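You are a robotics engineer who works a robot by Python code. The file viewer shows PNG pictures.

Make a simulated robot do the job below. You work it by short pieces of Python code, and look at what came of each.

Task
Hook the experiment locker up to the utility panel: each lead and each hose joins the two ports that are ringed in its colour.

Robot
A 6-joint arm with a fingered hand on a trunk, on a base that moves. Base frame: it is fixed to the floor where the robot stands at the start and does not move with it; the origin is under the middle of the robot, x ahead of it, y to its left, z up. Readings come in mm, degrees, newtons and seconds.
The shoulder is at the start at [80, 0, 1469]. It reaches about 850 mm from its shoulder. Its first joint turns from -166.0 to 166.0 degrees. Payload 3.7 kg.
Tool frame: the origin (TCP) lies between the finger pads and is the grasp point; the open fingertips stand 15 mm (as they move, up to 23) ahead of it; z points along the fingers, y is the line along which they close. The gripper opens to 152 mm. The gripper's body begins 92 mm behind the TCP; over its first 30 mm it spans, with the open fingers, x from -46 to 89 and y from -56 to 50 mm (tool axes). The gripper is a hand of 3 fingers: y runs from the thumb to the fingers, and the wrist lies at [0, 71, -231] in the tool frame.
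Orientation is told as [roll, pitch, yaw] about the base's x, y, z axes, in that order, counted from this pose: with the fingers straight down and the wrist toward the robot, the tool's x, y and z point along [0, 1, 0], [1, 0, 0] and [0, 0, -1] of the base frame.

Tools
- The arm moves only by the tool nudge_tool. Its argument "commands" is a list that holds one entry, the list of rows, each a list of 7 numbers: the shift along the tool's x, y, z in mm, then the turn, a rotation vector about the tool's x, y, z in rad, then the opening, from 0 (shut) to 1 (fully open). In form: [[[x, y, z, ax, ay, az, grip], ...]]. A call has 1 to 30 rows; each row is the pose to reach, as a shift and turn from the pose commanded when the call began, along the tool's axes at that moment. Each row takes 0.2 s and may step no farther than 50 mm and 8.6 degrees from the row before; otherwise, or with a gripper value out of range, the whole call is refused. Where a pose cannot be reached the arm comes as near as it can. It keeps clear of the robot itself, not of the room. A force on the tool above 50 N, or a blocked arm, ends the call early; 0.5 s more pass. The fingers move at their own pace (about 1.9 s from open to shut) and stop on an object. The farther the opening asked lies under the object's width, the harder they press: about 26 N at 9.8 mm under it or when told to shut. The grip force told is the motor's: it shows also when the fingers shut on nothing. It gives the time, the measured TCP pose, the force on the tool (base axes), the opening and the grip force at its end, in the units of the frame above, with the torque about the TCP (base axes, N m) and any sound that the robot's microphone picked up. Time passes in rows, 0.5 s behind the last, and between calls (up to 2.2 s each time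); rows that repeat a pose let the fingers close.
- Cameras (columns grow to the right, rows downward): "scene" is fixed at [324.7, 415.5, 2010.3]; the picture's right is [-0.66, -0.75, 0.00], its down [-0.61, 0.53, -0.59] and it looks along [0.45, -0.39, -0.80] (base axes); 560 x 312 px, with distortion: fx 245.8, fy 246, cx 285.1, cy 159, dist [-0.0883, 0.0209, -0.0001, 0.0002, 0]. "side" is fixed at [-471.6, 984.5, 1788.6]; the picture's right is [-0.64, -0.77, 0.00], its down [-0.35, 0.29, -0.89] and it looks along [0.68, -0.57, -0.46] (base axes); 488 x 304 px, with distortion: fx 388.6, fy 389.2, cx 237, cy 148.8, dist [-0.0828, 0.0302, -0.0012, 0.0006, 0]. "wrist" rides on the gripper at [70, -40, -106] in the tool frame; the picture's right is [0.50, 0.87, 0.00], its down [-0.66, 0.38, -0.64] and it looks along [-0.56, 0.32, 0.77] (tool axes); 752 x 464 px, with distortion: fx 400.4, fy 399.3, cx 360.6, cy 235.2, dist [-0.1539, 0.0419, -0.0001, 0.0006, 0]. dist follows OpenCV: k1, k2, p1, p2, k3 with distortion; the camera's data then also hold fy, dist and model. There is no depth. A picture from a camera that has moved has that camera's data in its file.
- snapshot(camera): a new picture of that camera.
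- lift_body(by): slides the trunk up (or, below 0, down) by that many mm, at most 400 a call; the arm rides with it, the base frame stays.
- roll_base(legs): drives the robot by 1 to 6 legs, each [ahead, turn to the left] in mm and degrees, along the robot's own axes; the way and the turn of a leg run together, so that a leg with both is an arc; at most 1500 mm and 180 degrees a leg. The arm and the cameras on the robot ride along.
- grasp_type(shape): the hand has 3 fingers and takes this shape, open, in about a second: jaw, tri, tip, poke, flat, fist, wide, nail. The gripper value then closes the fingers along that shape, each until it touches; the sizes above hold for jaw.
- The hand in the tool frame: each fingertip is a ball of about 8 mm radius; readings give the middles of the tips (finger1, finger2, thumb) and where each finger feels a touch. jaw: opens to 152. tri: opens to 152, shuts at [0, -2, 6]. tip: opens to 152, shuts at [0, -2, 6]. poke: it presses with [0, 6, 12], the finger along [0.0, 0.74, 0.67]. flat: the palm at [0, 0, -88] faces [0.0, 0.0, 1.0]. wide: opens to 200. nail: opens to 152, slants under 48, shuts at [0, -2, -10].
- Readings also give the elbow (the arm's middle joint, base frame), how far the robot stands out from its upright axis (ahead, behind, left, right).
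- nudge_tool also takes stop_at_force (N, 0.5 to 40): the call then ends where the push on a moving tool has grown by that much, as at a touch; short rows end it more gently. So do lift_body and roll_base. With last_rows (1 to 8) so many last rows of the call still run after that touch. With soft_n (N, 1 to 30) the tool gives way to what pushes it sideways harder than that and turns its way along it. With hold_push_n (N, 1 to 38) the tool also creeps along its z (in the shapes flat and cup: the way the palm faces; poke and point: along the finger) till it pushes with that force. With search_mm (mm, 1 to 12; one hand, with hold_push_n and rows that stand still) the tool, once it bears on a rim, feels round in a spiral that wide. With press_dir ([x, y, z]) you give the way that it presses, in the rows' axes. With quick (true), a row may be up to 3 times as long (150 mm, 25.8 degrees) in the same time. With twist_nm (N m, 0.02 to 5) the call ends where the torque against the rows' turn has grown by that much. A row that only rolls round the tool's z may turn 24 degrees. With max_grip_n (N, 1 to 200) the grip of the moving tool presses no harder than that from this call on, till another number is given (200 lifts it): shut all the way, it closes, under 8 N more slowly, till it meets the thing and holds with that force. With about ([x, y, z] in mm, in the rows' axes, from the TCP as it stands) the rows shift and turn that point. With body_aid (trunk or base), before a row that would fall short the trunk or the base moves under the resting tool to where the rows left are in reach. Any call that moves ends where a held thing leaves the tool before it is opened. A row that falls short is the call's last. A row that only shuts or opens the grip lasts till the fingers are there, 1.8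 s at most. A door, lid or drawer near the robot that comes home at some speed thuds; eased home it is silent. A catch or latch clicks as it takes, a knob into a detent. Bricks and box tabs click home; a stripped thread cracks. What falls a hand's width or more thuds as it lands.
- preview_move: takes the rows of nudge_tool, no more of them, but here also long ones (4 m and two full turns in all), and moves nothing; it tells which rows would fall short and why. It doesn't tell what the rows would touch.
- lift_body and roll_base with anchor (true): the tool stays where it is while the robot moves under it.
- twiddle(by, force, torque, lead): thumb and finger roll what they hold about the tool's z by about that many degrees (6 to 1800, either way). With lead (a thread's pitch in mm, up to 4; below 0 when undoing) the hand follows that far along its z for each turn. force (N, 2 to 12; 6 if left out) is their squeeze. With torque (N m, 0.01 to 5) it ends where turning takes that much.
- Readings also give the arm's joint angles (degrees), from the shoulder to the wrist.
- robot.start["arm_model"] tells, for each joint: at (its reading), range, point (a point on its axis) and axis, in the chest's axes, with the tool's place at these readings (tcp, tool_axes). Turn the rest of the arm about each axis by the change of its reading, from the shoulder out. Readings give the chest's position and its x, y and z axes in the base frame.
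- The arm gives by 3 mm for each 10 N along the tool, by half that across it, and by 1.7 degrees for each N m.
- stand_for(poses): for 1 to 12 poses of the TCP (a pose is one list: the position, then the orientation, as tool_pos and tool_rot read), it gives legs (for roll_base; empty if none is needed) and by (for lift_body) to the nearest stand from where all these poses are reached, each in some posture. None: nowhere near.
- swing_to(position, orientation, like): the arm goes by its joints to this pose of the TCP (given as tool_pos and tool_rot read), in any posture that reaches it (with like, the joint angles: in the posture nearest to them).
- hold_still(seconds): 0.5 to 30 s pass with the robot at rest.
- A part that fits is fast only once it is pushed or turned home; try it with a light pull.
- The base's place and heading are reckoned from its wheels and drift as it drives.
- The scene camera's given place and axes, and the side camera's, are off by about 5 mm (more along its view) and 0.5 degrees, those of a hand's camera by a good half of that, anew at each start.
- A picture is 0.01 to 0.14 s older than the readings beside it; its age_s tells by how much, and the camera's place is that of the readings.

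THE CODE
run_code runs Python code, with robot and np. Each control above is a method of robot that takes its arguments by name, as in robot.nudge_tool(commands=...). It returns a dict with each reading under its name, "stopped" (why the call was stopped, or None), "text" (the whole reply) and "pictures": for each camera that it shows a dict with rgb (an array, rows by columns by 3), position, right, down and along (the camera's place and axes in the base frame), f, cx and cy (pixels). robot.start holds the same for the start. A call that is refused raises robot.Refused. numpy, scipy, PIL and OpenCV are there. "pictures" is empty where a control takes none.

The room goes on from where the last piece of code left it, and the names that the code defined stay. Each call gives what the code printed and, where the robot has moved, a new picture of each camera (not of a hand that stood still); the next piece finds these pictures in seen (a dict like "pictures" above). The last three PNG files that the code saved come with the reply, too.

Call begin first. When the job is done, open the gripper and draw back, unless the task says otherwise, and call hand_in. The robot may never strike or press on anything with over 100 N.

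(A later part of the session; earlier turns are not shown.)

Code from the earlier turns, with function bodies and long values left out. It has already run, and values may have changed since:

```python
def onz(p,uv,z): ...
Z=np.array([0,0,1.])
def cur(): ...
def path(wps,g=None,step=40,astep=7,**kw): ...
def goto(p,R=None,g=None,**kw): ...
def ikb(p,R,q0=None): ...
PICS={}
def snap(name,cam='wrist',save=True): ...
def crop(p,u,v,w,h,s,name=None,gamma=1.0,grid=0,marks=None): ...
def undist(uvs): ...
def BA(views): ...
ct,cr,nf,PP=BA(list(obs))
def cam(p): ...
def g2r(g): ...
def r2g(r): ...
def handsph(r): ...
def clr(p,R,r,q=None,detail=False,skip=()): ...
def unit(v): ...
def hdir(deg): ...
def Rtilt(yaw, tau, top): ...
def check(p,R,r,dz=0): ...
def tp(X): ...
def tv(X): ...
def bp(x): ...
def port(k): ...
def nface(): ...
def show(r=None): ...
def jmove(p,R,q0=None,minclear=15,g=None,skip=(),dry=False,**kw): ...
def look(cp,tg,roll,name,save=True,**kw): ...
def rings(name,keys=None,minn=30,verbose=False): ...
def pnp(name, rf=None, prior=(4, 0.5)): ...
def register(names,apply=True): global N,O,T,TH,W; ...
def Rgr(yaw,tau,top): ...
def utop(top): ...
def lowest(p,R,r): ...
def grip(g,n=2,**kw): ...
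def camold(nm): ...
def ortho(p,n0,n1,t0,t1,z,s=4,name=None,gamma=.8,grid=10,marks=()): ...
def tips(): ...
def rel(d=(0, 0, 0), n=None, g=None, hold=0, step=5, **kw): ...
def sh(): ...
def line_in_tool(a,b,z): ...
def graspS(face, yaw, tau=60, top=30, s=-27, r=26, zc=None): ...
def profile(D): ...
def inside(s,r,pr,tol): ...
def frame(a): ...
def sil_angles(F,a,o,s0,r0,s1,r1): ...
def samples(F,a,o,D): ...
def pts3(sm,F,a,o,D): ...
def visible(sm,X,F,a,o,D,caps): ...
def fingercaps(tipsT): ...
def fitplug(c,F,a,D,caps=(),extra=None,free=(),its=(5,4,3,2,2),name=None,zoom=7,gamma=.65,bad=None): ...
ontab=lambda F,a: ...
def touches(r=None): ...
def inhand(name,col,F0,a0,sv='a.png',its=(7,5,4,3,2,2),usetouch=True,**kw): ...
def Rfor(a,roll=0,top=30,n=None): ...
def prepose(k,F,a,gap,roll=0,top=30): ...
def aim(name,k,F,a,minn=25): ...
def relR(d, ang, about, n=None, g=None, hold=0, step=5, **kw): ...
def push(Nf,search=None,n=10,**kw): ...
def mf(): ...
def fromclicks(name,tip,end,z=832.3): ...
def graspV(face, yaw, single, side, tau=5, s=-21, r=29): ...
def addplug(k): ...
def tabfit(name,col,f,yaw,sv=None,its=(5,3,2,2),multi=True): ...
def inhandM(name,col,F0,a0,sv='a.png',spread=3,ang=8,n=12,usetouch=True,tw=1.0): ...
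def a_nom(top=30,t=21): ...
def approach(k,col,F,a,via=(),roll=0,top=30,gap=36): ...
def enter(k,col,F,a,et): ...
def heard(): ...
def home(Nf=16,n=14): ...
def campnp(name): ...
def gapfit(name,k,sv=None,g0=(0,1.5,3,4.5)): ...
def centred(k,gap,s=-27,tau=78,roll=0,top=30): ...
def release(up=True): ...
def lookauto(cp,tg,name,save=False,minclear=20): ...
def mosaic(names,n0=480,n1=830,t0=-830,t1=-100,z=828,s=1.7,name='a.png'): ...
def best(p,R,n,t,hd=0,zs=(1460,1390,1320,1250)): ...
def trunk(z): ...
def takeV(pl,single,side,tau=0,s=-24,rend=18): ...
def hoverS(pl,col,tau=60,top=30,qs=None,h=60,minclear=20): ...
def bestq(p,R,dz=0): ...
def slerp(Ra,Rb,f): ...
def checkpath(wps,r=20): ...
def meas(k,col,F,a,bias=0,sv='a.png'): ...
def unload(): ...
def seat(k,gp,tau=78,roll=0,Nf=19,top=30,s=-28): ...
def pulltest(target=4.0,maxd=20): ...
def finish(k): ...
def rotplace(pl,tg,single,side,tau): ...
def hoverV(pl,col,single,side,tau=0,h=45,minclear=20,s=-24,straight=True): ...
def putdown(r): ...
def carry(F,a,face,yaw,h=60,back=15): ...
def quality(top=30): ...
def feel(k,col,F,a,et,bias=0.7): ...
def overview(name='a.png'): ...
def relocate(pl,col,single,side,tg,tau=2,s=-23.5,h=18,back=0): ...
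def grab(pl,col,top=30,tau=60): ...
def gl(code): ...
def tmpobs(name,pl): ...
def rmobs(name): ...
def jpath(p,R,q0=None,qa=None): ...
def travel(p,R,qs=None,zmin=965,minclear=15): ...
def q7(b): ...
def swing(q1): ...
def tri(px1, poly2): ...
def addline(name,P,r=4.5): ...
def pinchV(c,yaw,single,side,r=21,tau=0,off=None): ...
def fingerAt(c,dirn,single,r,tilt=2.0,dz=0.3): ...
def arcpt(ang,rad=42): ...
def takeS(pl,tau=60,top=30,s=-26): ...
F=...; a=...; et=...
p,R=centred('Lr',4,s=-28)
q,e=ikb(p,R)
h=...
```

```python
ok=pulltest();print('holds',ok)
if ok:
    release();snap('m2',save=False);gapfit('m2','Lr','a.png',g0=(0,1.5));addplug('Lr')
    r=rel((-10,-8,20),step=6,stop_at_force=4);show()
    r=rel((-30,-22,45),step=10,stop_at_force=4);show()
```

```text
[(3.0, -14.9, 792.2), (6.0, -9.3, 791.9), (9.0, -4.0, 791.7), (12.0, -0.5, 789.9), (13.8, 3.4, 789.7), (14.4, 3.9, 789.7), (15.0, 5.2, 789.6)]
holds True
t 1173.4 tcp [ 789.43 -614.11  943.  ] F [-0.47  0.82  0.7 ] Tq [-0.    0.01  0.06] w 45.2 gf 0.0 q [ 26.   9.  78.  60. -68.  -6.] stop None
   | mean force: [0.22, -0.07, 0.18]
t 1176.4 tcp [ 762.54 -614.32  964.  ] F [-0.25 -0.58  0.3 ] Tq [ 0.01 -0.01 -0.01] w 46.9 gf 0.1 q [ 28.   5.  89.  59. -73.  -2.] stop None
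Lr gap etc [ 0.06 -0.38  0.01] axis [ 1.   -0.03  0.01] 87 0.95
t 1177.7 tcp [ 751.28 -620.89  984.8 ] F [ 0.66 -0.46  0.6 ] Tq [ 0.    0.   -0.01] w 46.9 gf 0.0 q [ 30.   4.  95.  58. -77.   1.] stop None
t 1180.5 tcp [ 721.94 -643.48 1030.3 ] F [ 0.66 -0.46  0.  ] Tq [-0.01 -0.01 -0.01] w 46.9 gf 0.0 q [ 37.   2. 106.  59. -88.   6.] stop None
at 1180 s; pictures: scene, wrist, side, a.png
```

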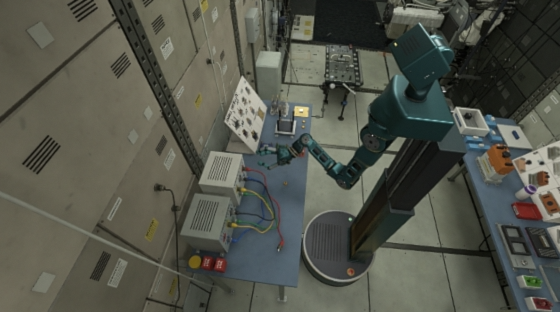

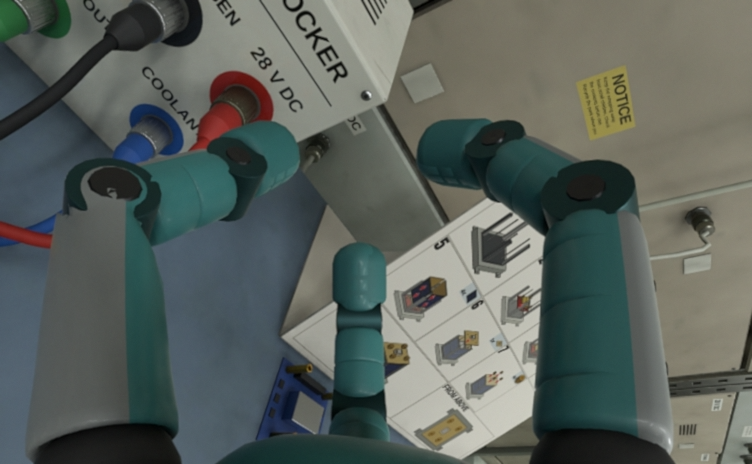

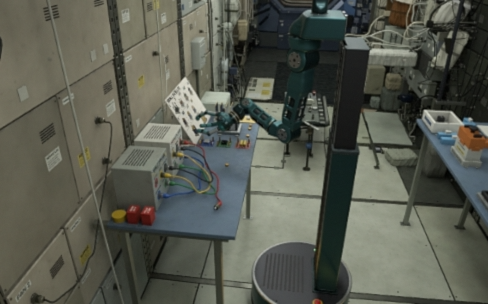

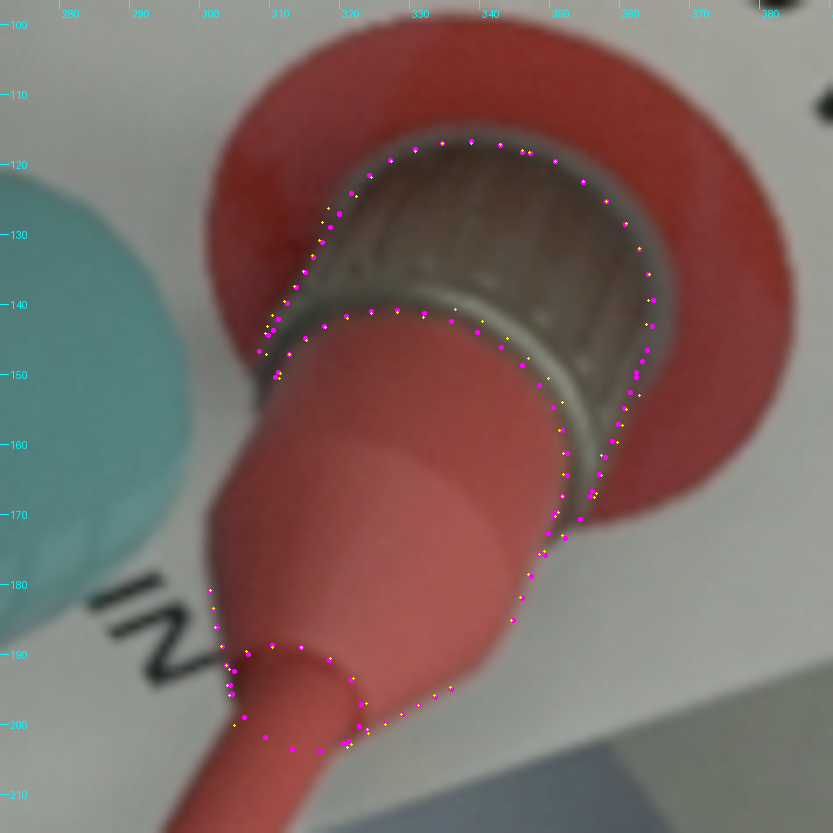

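```python
rmobs('cR');addline('cR',[(775,-614,942),(735,-610,925),(680,-580,900),(620,-520,875),(580,-440,850),(560,-360,830)],8)
p,R=cur();goto(bp([650,tp(p)[1],1040]),R,step=25);grip(1.0,2)
lookauto((590,-640,1140),(620,-640,828),'o3')
lookauto((570,-440,1150),(600,-440,828),'o2')
lookauto((545,-280,1125),(570,-280,828),'o1')
mosaic(['o1','o2','o3'],n0=460,name='a.png')
```

```text
t 1186.9 tcp [ 612.39 -643.65 1005.3 ] F [-0.56  1.17 -0.8 ] Tq [ 0.01  0.02 -0.02] w 151.0 gf 0.1 q [ 48.  -6. 122.  71. -93.  76.] stop None
t 1188.9 tcp [ 588.4  -434.93 1016.  ] F [-0.23  0.34  0.1 ] Tq [-0.01 -0.04  0.01] w 151.0 gf 0.0 q [ 15. -14. 133.  68. -92.  78.] stop None
t 1190.6 tcp [ 559.06 -276.71  989.2 ] F [-0.76 -0.4   1.  ] Tq [ 0.02 -0.01  0.  ] w 151.0 gf 0.0 q [-14.  -5. 120.  66. -93.  74.] stop None
at 1191 s; pictures: scene, wrist, side, a.png
```

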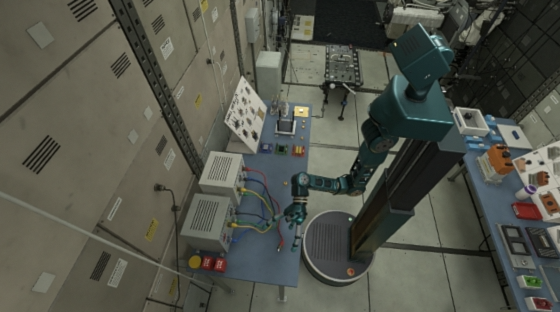

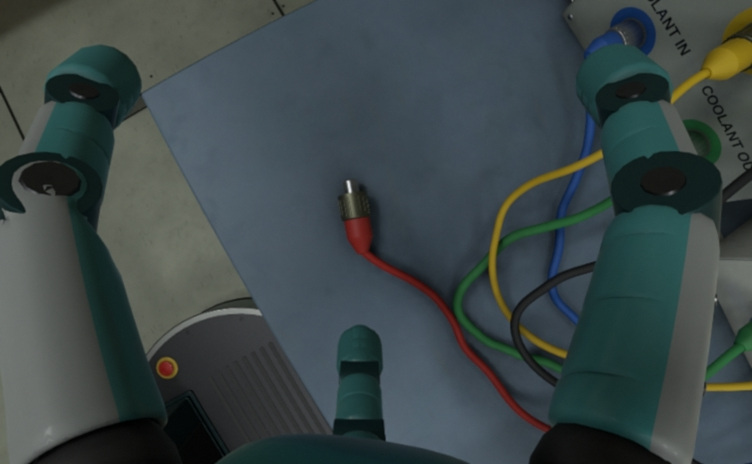

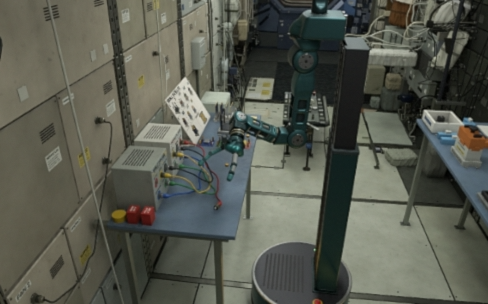

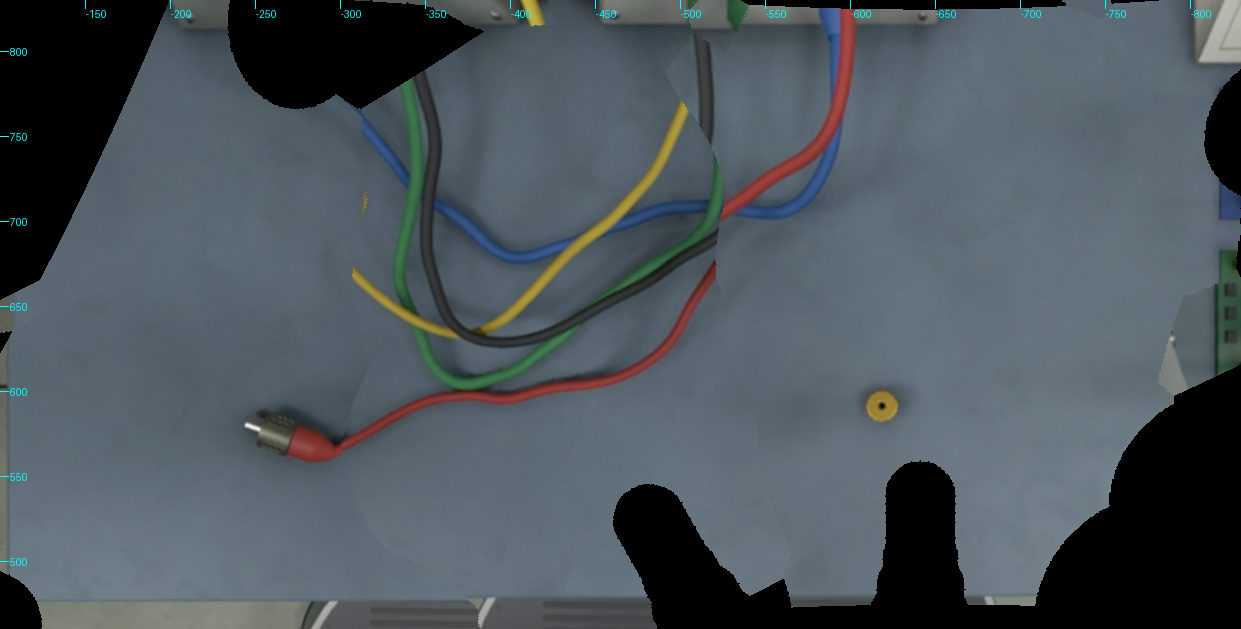

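```python
RL=tabfit('o1','r',*fromclicks('o1',(350,179),(364,251)),'b.png');print(RL)
c1=cam('o1');RC=[tp(onz(c1,u,z)) for u,z in [((368,255),830),((385,266),827),((410,280),826),((435,297),826),((453,320),826),((468,350),828),((490,375),832),((512,402),838)]];print(np.round(RC))
rmobs('cR');addline('cR',[(775,-614,942),(735,-605,925),(690,-560,905),(640,-505,875),(610,-470,850)]+RC[::-1][:-1],4.5)
rmobs('cY');c2=cam('o2')
print('yellow');YY=tri([(600,155),(560,174),(525,188),(503,213),(493,260),(497,295),(515,325),(540,347)],[(800,-255),(740,-275),(700,-290),(672,-308),(650,-330),(637,-355),(634,-378),(650,-400)])
print('black');BK2=tri([(590,268),(555,281),(527,300),(516,325),(525,357),(550,380)],[(790,-346),(750,-355),(710,-352),(680,-351),(650,-360),(633,-377),(629,-400),(636,-425),(655,-455)])
p,R=graspS(*RL,tau=60,top=30,r=27);print(bestq(p,R),bestq(p,R,30),bestq(p+70*Z,R,30),clr(p,R,27,detail=True))
```

```text
len 53.60301842569283
r [ 577.66 -255.1   832.28] 69.7 pitch 0.1 104 0.8
(array([ 577.66, -255.1 ]), np.float64(69.70067063842292))
[[ 565. -300.  830.]
 [ 572. -313.  827.]
 [ 583. -332.  826.]
 [ 593. -353.  826.]
 [ 596. -375.  826.]
 [ 595. -401.  828.]
 [ 599. -425.  832.]
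 [ 603. -451.  838.]]
yellow
[ 707. -314.  913.] 1.3
[ 690. -314.  893.] 0.0
[ 677. -313.  868.] 0.5
[ 661. -321.  853.] 0.5
[ 640. -347.  847.] 0.4
[ 634. -375.  834.] 0.2
[ 623. -387.  871.] 2.7
[ 618. -391.  909.] 0.1
black
[ 672. -372.  901.] 0.4
[ 653. -370.  891.] 0.4
[ 635. -374.  879.] 0.0
[ 624. -388.  869.] 0.0
[ 617. -407.  877.] 3.6
[ 614. -411.  909.] 0.3
(16, [-9, 3, 80, 46, -99, -19]) (21, [-9, 5, 71, 45, -94, -24]) (9, [-9, 2, 91, 47, -106, -12]) {'table': (-0.4, 15), 'cK': (34.9, 33), 'cG': (17.9, 12), 'cK2': (36.3, 33), 'cR': (2.7, 12)}
at 1191 s; pictures: b.png
```

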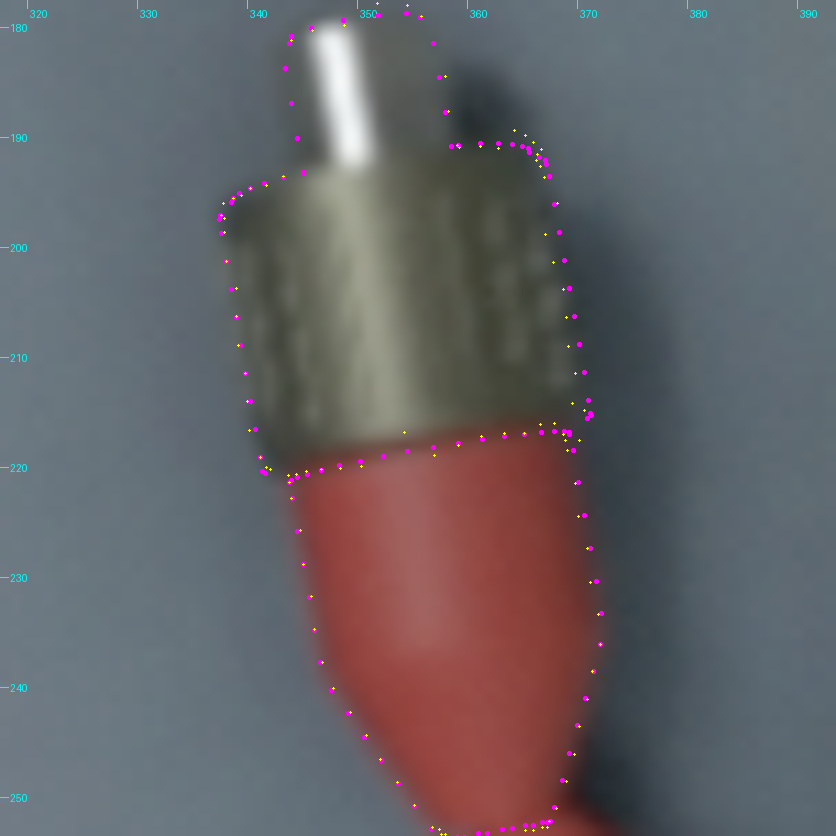

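```python
rmobs('cY');rmobs('cK');rmobs('cK2')
addline('cY',[(775,-302,942),(740,-308,932)]+YY[:6]+[(665,-420,850),(700,-470,890),(735,-490,925),(775,-490,942)],5)
addline('cK',[(775,-364,942),(735,-372,930),(700,-374,917)]+BK2[:4]+[(628,-430,872),(660,-480,890),(700,-520,910),(735,-545,928),(775,-552,942)],5)
grip(r2g(27),2);trunk(1432)
p,R=graspS(*RL,tau=60,top=30,r=27);ph=p+bp([0,0,90])-bp([0,0,0]);b=bestq(ph,R);print(b,jmove(ph,R,q7(b),dry=True))
travel(ph,R,q7(b),zmin=880,minclear=25);show()
pl=hoverS(RL,'r',h=70,minclear=15);print(pl)
```

```text
t 1194.1 tcp [ 560.35 -275.86 1019.8 ] F [-0.33 -0.37  0.  ] Tq [-0.01 -0.    0.  ] w 37.5 gf 0.0 q [-14.  -4. 120.  66. -93.  74.] stop None
(7, [-9, 2, 95, 48, -108, -9]) (np.float64(59.0), array([  -9.45,    1.51,    0.  ,   94.81,   48.37, -108.35,   -8.73]))
lowest over cables 912
t 1198.0 tcp [ 567.51 -278.51  938.2 ] F [-0.2  -0.22  0.2 ] Tq [ 0.04 -0.01 -0.03] w 37.5 gf 0.1 q [  -9.    1.   94.   48. -108.  -10.] stop None
grasp (21, [-9, 5, 71, 45, -94, -24]) {'table': (-0.4, 15), 'cG': (17.9, 12), 'cR': (2.7, 12), 'cY': (28.4, 12), 'cK': (38.3, 10)}
t 1198.7 tcp [ 569.7  -278.32  915.1 ] F [ 0.28  0.02 -0.2 ] Tq [0.03 0.02 0.01] w 37.5 gf 0.1 q [ -10.    2.   89.   47. -104.  -13.] stop None
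t 1200.1 tcp [ 570.35 -281.18  863.3 ] F [-0.37 -1.01 -0.6 ] Tq [-0.03  0.04  0.  ] w 37.5 gf 0.1 q [ -9.   4.  75.  46. -97. -22.] stop None
r [ 577.92 -255.47  832.07] 70.7 pitch 0.5 71 0.85
(array([ 577.92, -255.47]), np.float64(70.74772762016269))
at 1200 s; pictures: scene, wrist, side, a.png
```

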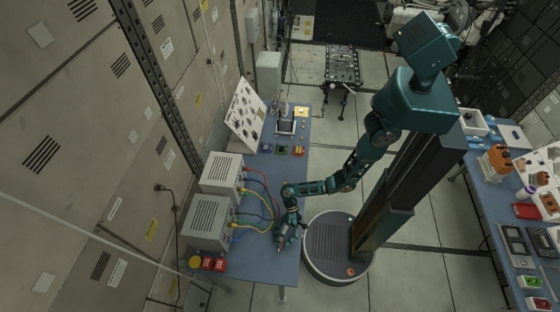

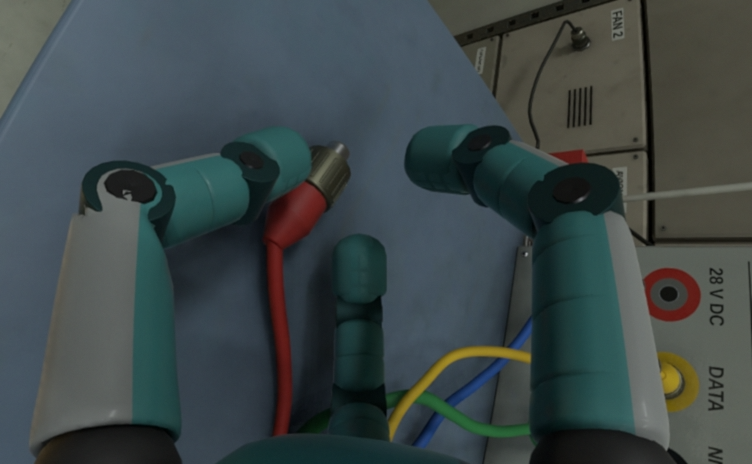

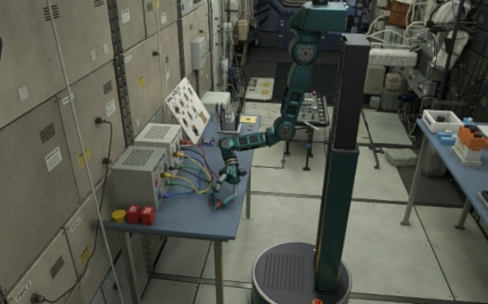

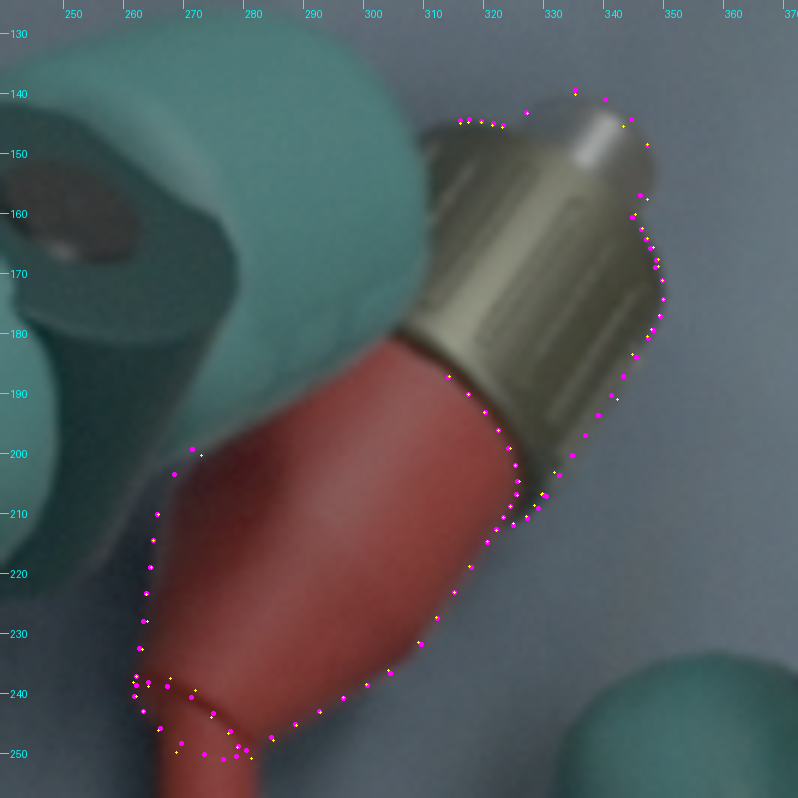

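```python
res=grab(pl,'r');print(res)
if res:
    F,a=res
    for roll in (0,-15,15):
        pe,Re=prepose('Ur',F,a,0,roll);print(roll,bestq(pe,Re),clr(pe,Re,20,None,True))
```

```text
t 1203.6 tcp [ 567.61 -277.65  844.3 ] F [-0.82 -0.47  5.4 ] Tq [-0.01  0.03  0.06] w 37.3 gf 0.0 q [-10.   6.  68.  45. -93. -26.] stop None
   | mean force: [-0.39, -1.04, 4.82]
   | touch: [-, [-30.9, 13.4, 11.8], [-5.4, -28.5, 14.4]]
   tips [[22.9, 12.6, 5.9], [-22.8, 12.8, 5.4], [0.2, -26.7, 6.0]] z [864.08 830.09 829.82]
t 1205.8 tcp [ 567.38 -277.45  841.  ] F [-0.27 -0.3   4.9 ] Tq [-0.03  0.01  0.05] w 28.6 gf 0.9 q [-10.   6.  67.  45. -92. -27.] stop None
   | mean force: [-0.28, -0.31, 5.58]
   | touch: [-, [-39.7, 14.8, -4.9], [-4.9, -19.8, 12.6]]
t 1209.4 tcp [ 569.05 -279.34  839.4 ] F [ 1.37 -0.42  2.6 ] Tq [ 0.02 -0.07  0.03] w 25.9 gf 16.2 q [-10.   6.  67.  45. -92. -27.] stop None
   | mean force: [0.64, -0.19, 3.75]
   | touch: [[6.4, 5.0, 9.9], [-10.9, 4.7, 4.0], [-3.1, -13.8, 5.8]]
   tips [[8.7, 4.7, 1.8], [-15.2, 9.2, 5.0], [0.0, -18.6, 4.7]] z [847.1  829.55 828.92]
{'top': 9.9, 'pair': 31.7, 'drop': 18.8, 'nt': 3}
t 1216.4 tcp [ 568.71 -278.37  878.7 ] F [-0.29  0.13 -0.1 ] Tq [-0.01 -0.    0.02] w 24.5 gf 16.3 q [ -10.    4.   79.   46. -100.  -20.] stop None
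   | mean force: [0.16, 0.06, -0.33]
   | touch: [[3.1, 2.9, 5.6], [-12.4, 4.9, 4.0], [-2.5, -14.8, 4.8]]
   tips [[7.6, 5.6, 2.4], [-15.4, 9.1, 3.6], [-0.3, -18.4, 4.7]] z [885.64 869.35 868.09]
{'top': 9.4, 'pair': 31.4, 'drop': 18.5, 'nt': 3}
good hold True
F [ 2.41  0.51 25.61] a [0.34 0.2  0.92] off z 23.3 toward 31 {'n': 44, 'rms': 0.7442141334563178, 'sd': array([0.18, 0.11, 0.38, 0.36, 0.17])} touch s,r [(-17.7, 9.7), (-24.0, 11.4), (-23.9, 11.0)]
(array([ 2.41,  0.51, 25.61]), array([0.34, 0.2 , 0.92]))
0 (69, [-33, 18, 71, 16, -37, 63]) {'util': (2.6, 8), 'Uy': (11.1, 14), 'cY': (4.7, 12)}
-15 (66, [-37, 22, 68, -2, -46, 71]) {'util': (2.7, 8), 'Uy': (11.5, 14), 'cY': (10.4, 13)}
15 (68, [-29, 15, 70, 43, -30, 46]) {'util': (2.6, 8), 'Ub': (38.6, 15), 'Uy': (15.8, 14), 'cY': (5.4, 12)}
at 1216 s; pictures: scene, wrist, side, b.png
```

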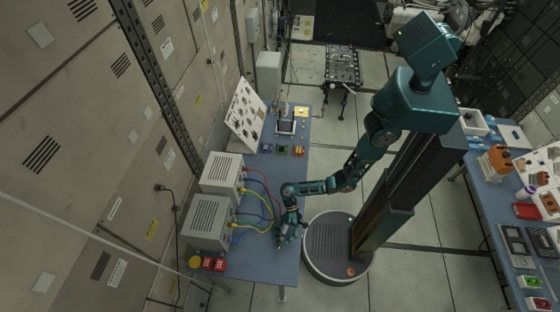

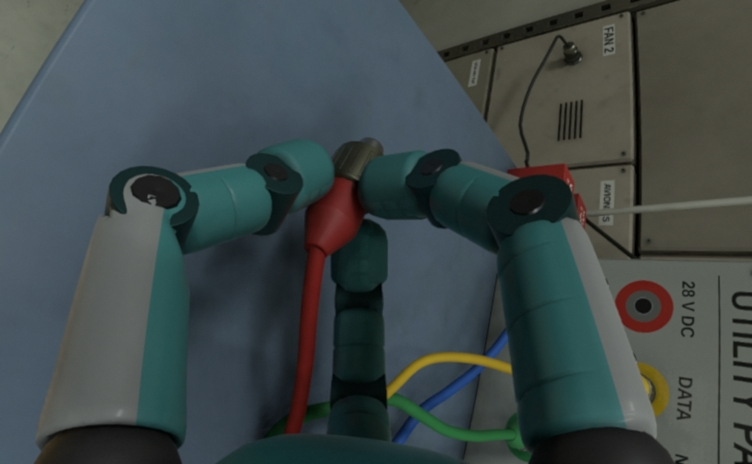

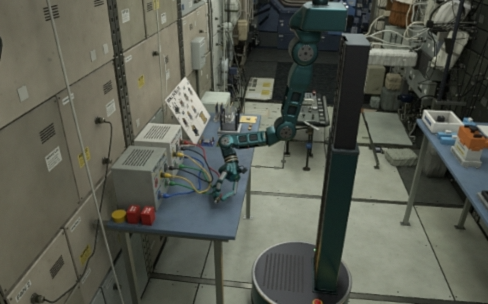

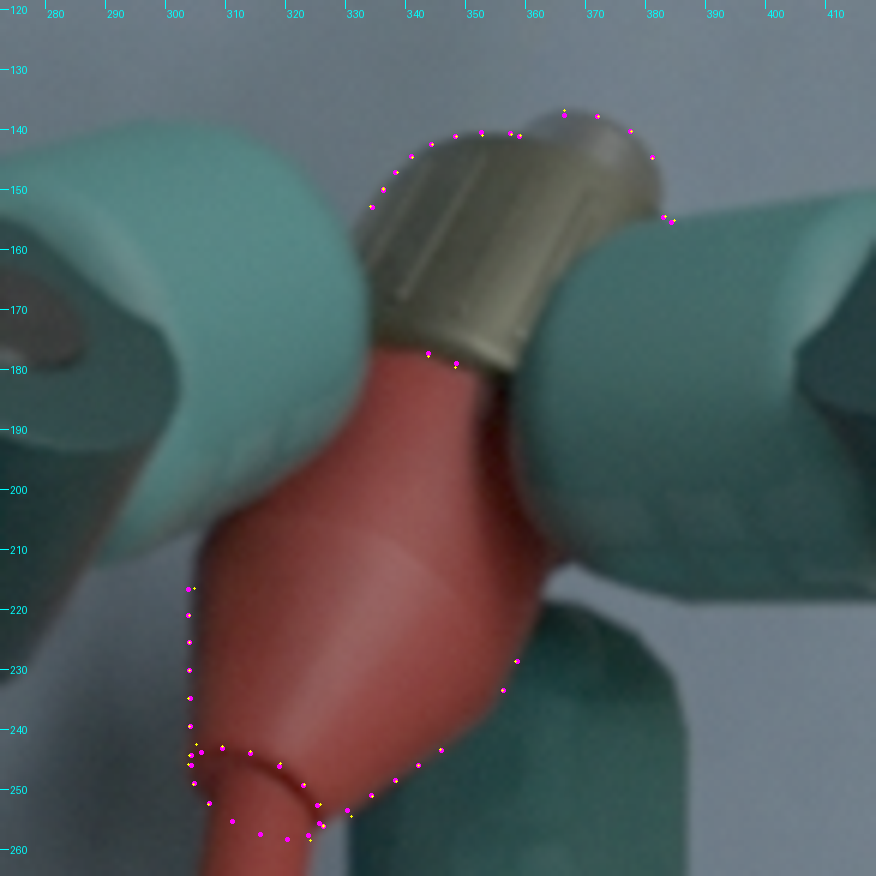

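```python
F,a=res;rmobs('cR')
pc,Rcur=cur();pp,Rp=prepose('Ur',F,a,50)
via=[(bp([565,-270,930]),slerp(Rcur,Rp,0.15)),(bp([570,-262,985]),slerp(Rcur,Rp,0.4)),(bp([585,-252,1022]),slerp(Rcur,Rp,0.6)),(bp([645,-230,1030]),slerp(Rcur,Rp,0.85)),(bp([705,-228,1005]),Rp)]
c=checkpath(via+[(pp,Rp)])
if c>5:
    r=path(via,step=12,astep=4);sh();quality()
```

```text
path clear 20.4 (array([ 743.94, -242.09,  950.73]), {'cY': (20.4, 14)}) margin 7 max step 8 end [-37.  10.  82.  10. -40.  71.]
t 1222.1 tcp [ 706.89 -227.33 1004.9 ] F [ 0.56  0.17 -0.6 ] Tq [-0.01 -0.01  0.04] w 24.4 gf 15.8 q [-43.   7.  98.   2. -51.  80.] stop None
   | touch: [[1.2, 1.6, 4.7], [-13.3, 4.7, 4.0], [-4.1, -13.9, 4.9]]
   tips [[5.0, 3.1, 0.0], [-15.4, 9.1, 3.6], [0.1, -17.7, 4.6]] z [1010.29  995.44  995.  ]
{'top': 5.9, 'pair': 31.0, 'drop': 14.7, 'nt': 3}
at 1222 s; pictures: scene, wrist, side
```

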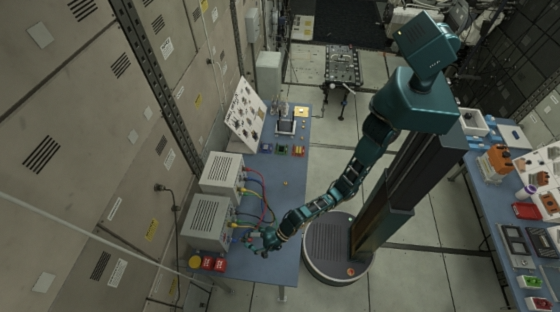

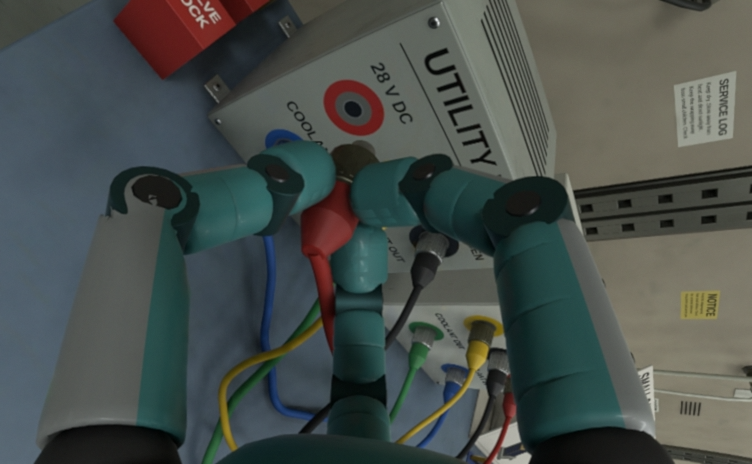

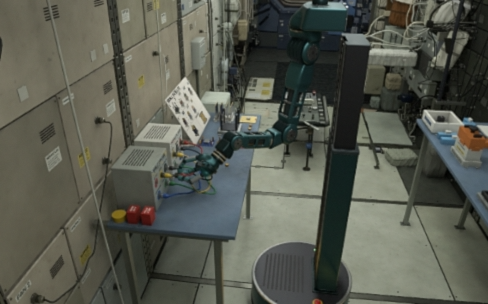

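```python
snap('k4',save=False);F,a=inhandM('k4','r',F-3*utop(30),a,n=6,ang=4,sv='b.png')
pp,Rp=prepose('Ur',F,a,50);via=[(bp([728,-238,972]),Rp)]
c=checkpath(via+[(pp,Rp)])
if c>5:
    out=approach('Ur','r',F,a,via=via)
    if out: F,a,et=out;print(F,a,et,np.linalg.norm(F-ct));quality()
```

```text
F [-0.81 -1.22 26.67] a [0.31 0.17 0.94] off z 20.6 toward 28 {'n': 38, 'rms': 0.8612313135020399, 'sd': array([0.23, 0.15, 0.48, 0.51, 0.24])} touch s,r [(-19.5, 10.8), (-24.1, 11.1), (-23.5, 9.6)]
path clear 21.6 (array([ 743.87, -241.59,  953.36]), {'cY': (21.6, 14)}) margin 26 max step 4 end [-39.  10.  81.   6. -36.  73.]
at port [-34.11  17.33   0.    70.52  13.18 -33.79  64.39] 0.05 {'util': (3.5, 8), 'Uy': (11.6, 14), 'cY': (6.0, 12)}
t 1228.7 tcp [ 757.07 -240.99  953.4 ] F [-1.13 -0.06 -0.3 ] Tq [-0.02  0.05  0.  ] w 24.5 gf 16.1 q [-37.  12.  78.   8. -35.  71.] stop None
   | touch: [[0.5, -0.2, 4.6], [-12.9, 5.5, 3.6], [-3.3, -13.6, 5.1]]
   tips [[4.2, 3.0, -0.8], [-15.4, 9.1, 3.6], [0.1, -17.7, 4.6]] z [958.49 944.   943.49]
F [-1.34 -1.41 26.94] a [0.31 0.17 0.94] off z 20.6 toward 29 {'n': 34, 'rms': 0.9213293315985691, 'sd': array([0.23, 0.15, 0.49, 0.58, 0.27])} touch s,r [(-20.1, 9.9), (-24.3, 11.7), (-23.1, 9.8)]
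rings ['Lb', 'Lg', 'Ur'] corr [-1.16 -0.99  0.35  0.1   0.01  0.  ] 
 face->port [38.03  0.8   0.3 ]  tip->port [28.03  0.77  0.33]  turn needed [ 0.   -0.18  0.05]
F [-1.01 -1.56 26.83] a [0.32 0.16 0.93] off z 21.1 toward 27 {'n': 37, 'rms': 0.8874941754498804, 'sd': array([0.25, 0.16, 0.49, 0.54, 0.27])} touch s,r [(-20.5, 9.8), (-23.8, 11.8), (-22.5, 10.3)]
rings ['Lb', 'Lg', 'Ur'] corr [ 0.11 -1.51  0.56  0.02  0.02  0.02] 
 face->port [15.55  0.24 -0.49]  tip->port [ 5.55  0.12 -0.62]  turn needed [-0.    0.78 -0.43]
[-1.01 -1.56 26.83] [0.32 0.16 0.93] [ 5.55  0.12 -0.62] 155.76746317448914
{'top': 5.1, 'pair': 31.0, 'drop': 13.9, 'nt': 3}
at 1230 s; pictures: scene, wrist, side, b.png, a.png
```

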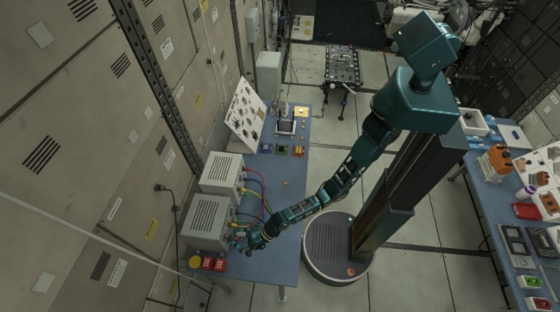

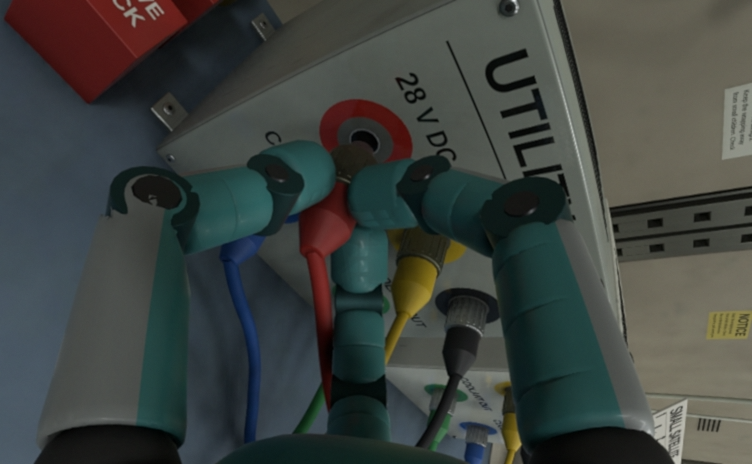

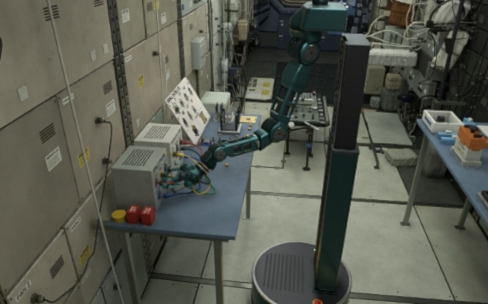

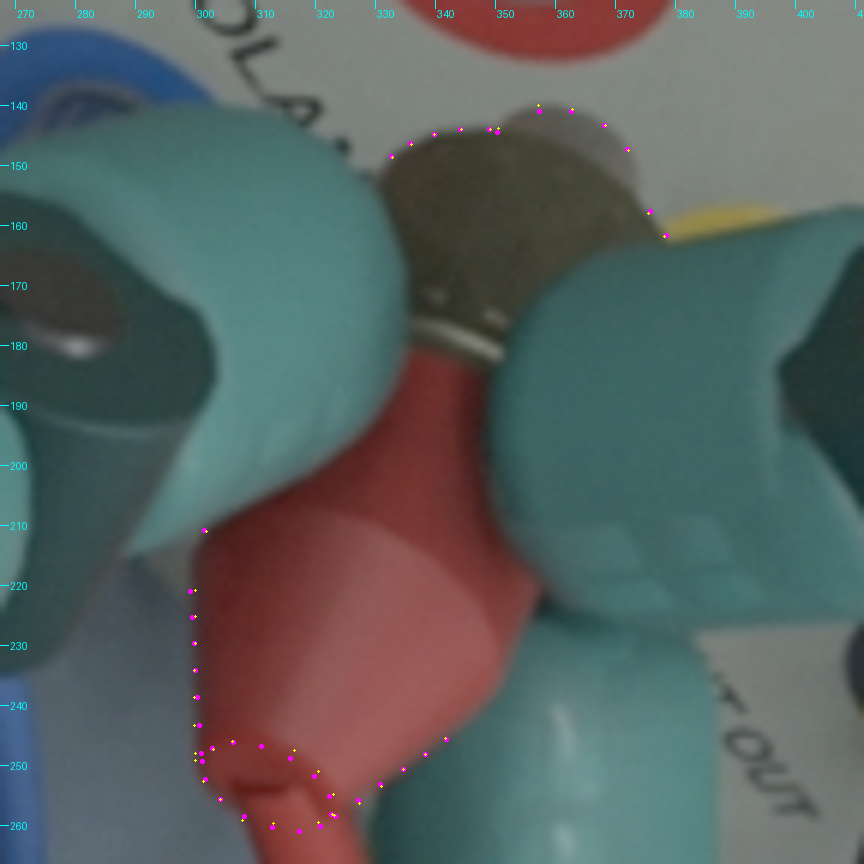

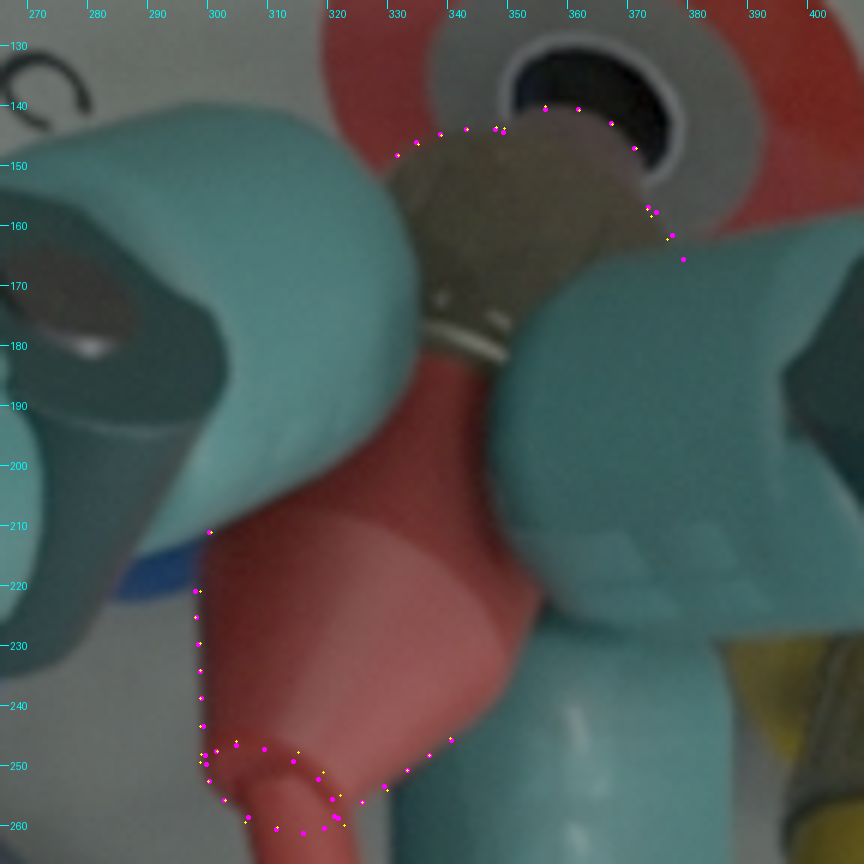

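```python
F,a,et=feel('Ur','r',F,a,et,bias=0.7)
if et[0]<-0.9:
    push(9,n=10);sh();h=heard();print(h)
    F,a,et=meas('Ur','r',F,a,0.7);quality()
```

```text
F [-0.88 -1.67 26.68] a [0.32 0.16 0.93] off z 21.2 toward 27 {'n': 37, 'rms': 0.9136345986556319, 'sd': array([0.25, 0.17, 0.5 , 0.55, 0.28])} touch s,r [(-21.2, 10.0), (-24.4, 10.8), (-23.1, 10.8)]
rings ['Lb', 'Lg', 'Uk', 'Ur'] corr [-0.65 -0.96  0.38  0.05  0.16  0.12] 
 face->port [13.17  0.12  0.36]  tip->port [ 3.17 -0.05  0.24]  turn needed [-0.    0.69 -0.7 ]
t 1234.5 tcp [ 786.19 -241.15  956.2 ] F [-2.07  0.38 -0.8 ] Tq [-0.01  0.02  0.01] w 23.4 gf 23.3 q [-35.  16.  72.  12. -33.  66.] stop stopped in row 15: the force on the tool changed by as much as was asked; the commanded pose now lies on the row's line, as far along as the tool got
   | touch: [[0.6, 0.4, 5.7], [-12.9, 4.9, 4.0], [-3.3, -13.8, 4.9]]
   | stopped in row 15: the force on the tool changed by as much as was asked; the commanded pose now lies on the row's line, as far along as the tool got
F [-2.6  -2.74 26.58] a [0.25 0.14 0.96] off z 16.9 toward 29 {'n': 37, 'rms': 0.8778048697100403, 'sd': array([0.25, 0.18, 0.46, 0.41, 0.26])} touch s,r [(-18.7, 10.3), (-23.2, 11.8), (-22.5, 9.4)]
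rings ['Lb', 'Lg', 'Uk'] corr [-0.28 -0.59 -0.34  0.08 -0.08  0.05] 
 face->port [ 8.75 -0.5  -0.49]  tip->port [-1.23 -0.49  0.09]  turn needed [ 0.01 -3.32  0.29]
{'top': 4.7, 'pair': 31.1, 'drop': 14.0, 'nt': 3}
t 1236.8 tcp [ 788.07 -241.9   957.7 ] F [-7.05 -0.53  1.  ] Tq [0.05 0.07 0.  ] w 22.3 gf 22.7 q [-34.  17.  71.  13. -34.  65.] stop None
   | mean force: [-4.53, -4.72, 1.03]
   | touch: [[-0.5, -0.7, 6.0], [-13.5, 4.0, 4.9], [-2.4, -13.4, 4.8]]
   tips [[4.4, 1.8, -0.6], [-16.4, 8.7, 4.6], [0.1, -17.7, 4.6]] z [962.32 946.94 947.81]
[]
F [-2.82 -2.77 26.61] a [0.26 0.14 0.96] off z 17.2 toward 27 {'n': 31, 'rms': 0.8166742851718817, 'sd': array([0.3 , 0.24, 0.47, 0.57, 0.44])} touch s,r [(-18.8, 9.0), (-22.6, 10.9), (-22.2, 9.9)]
rings ['Lb', 'Lg', 'Uk'] corr [-0.02 -0.17  0.01  0.04  0.07  0.02] 
 face->port [ 5.84 -0.26 -1.09]  tip->port [-4.15 -0.35 -0.51]  turn needed [ 0.01 -3.31 -0.29]
{'top': 4.7, 'pair': 31.1, 'drop': 14.0, 'nt': 3}
at 1237 s; pictures: scene, wrist, side, a.png
```

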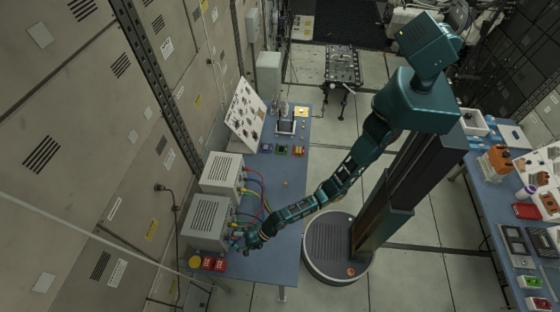

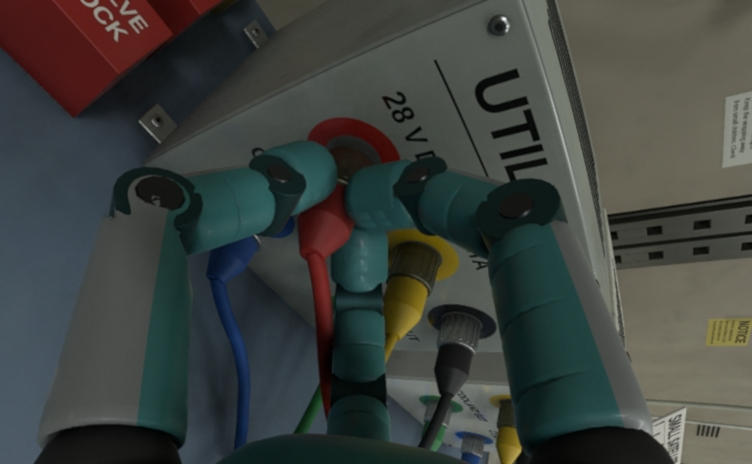

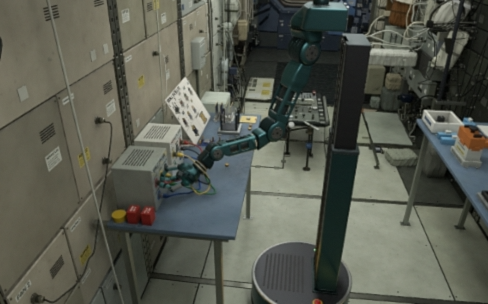

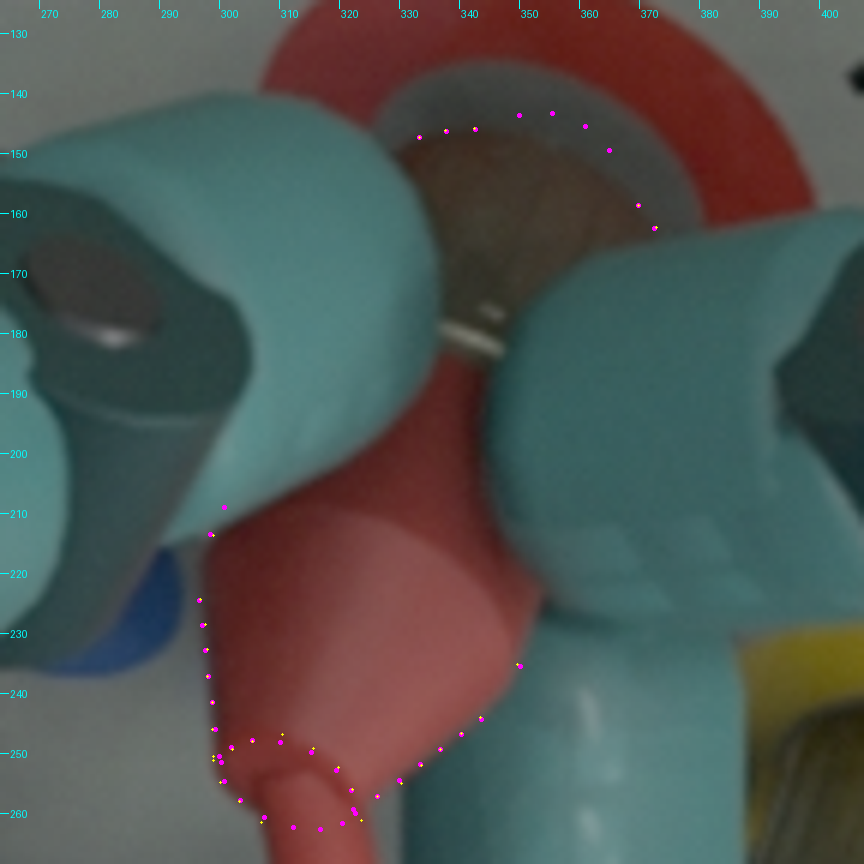

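```python
push(11.5,n=8);sh();print(heard());quality()
F,a,et=meas('Ur','r',F,a,0.7)
for roll in (0,15):
    p,R=centred('Ur',4.6,s=-28,roll=roll);q,e=ikb(p,R);print(roll,q,round(e,2),clr(p,R,27,q,True))
```

```text
t 1238.6 tcp [ 789.76 -240.32  957.8 ] F [-10.31  -0.57   1.9 ] Tq [0.   0.05 0.  ] w 22.3 gf 22.9 q [-34.  17.  70.  13. -33.  64.] stop None
   | mean force: [-7.46, -7.22, 2.14]
   | touch: [[-1.3, 0.6, 5.8], [-14.0, 5.1, 5.5], [-3.2, -13.1, 4.6]]
   tips [[2.6, 1.9, -0.7], [-16.4, 8.7, 4.6], [0.1, -17.7, 4.6]] z [961.05 947.04 947.91]
[]
{'top': 3.2, 'pair': 31.1, 'drop': 12.5, 'nt': 3}
F [-3.14 -2.72 26.54] a [0.27 0.14 0.95] off z 17.6 toward 28 {'n': 31, 'rms': 0.7045402914367408, 'sd': array([0.3 , 0.23, 0.46, 0.54, 0.43])} touch s,r [(-18.8, 9.5), (-21.9, 12.0), (-22.4, 9.4)]
rings ['Lb', 'Lg', 'Uk'] corr [-0.48 -1.08 -0.48  0.07  0.11  0.12] 
 face->port [ 4.73 -0.05 -0.78]  tip->port [-5.26 -0.13 -0.27]  turn needed [ 0.01 -2.91 -0.18]
0 [-35.64  15.05   0.    64.16  13.23 -18.15  59.41] 0.0 {'util': (17.6, 8), 'Ub': (39.7, 16), 'Uy': (17.3, 15), 'cY': (5.2, 12)}
15 [-33.09  14.25   0.    61.01  70.76 -12.09  12.21] 0.01 {'util': (17.6, 8), 'Ub': (31.5, 15), 'cB': (35.4, 15), 'Uy': (26.8, 15), 'cY': (14.2, 12)}
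at 1239 s; pictures: scene, wrist, side, a.png
```

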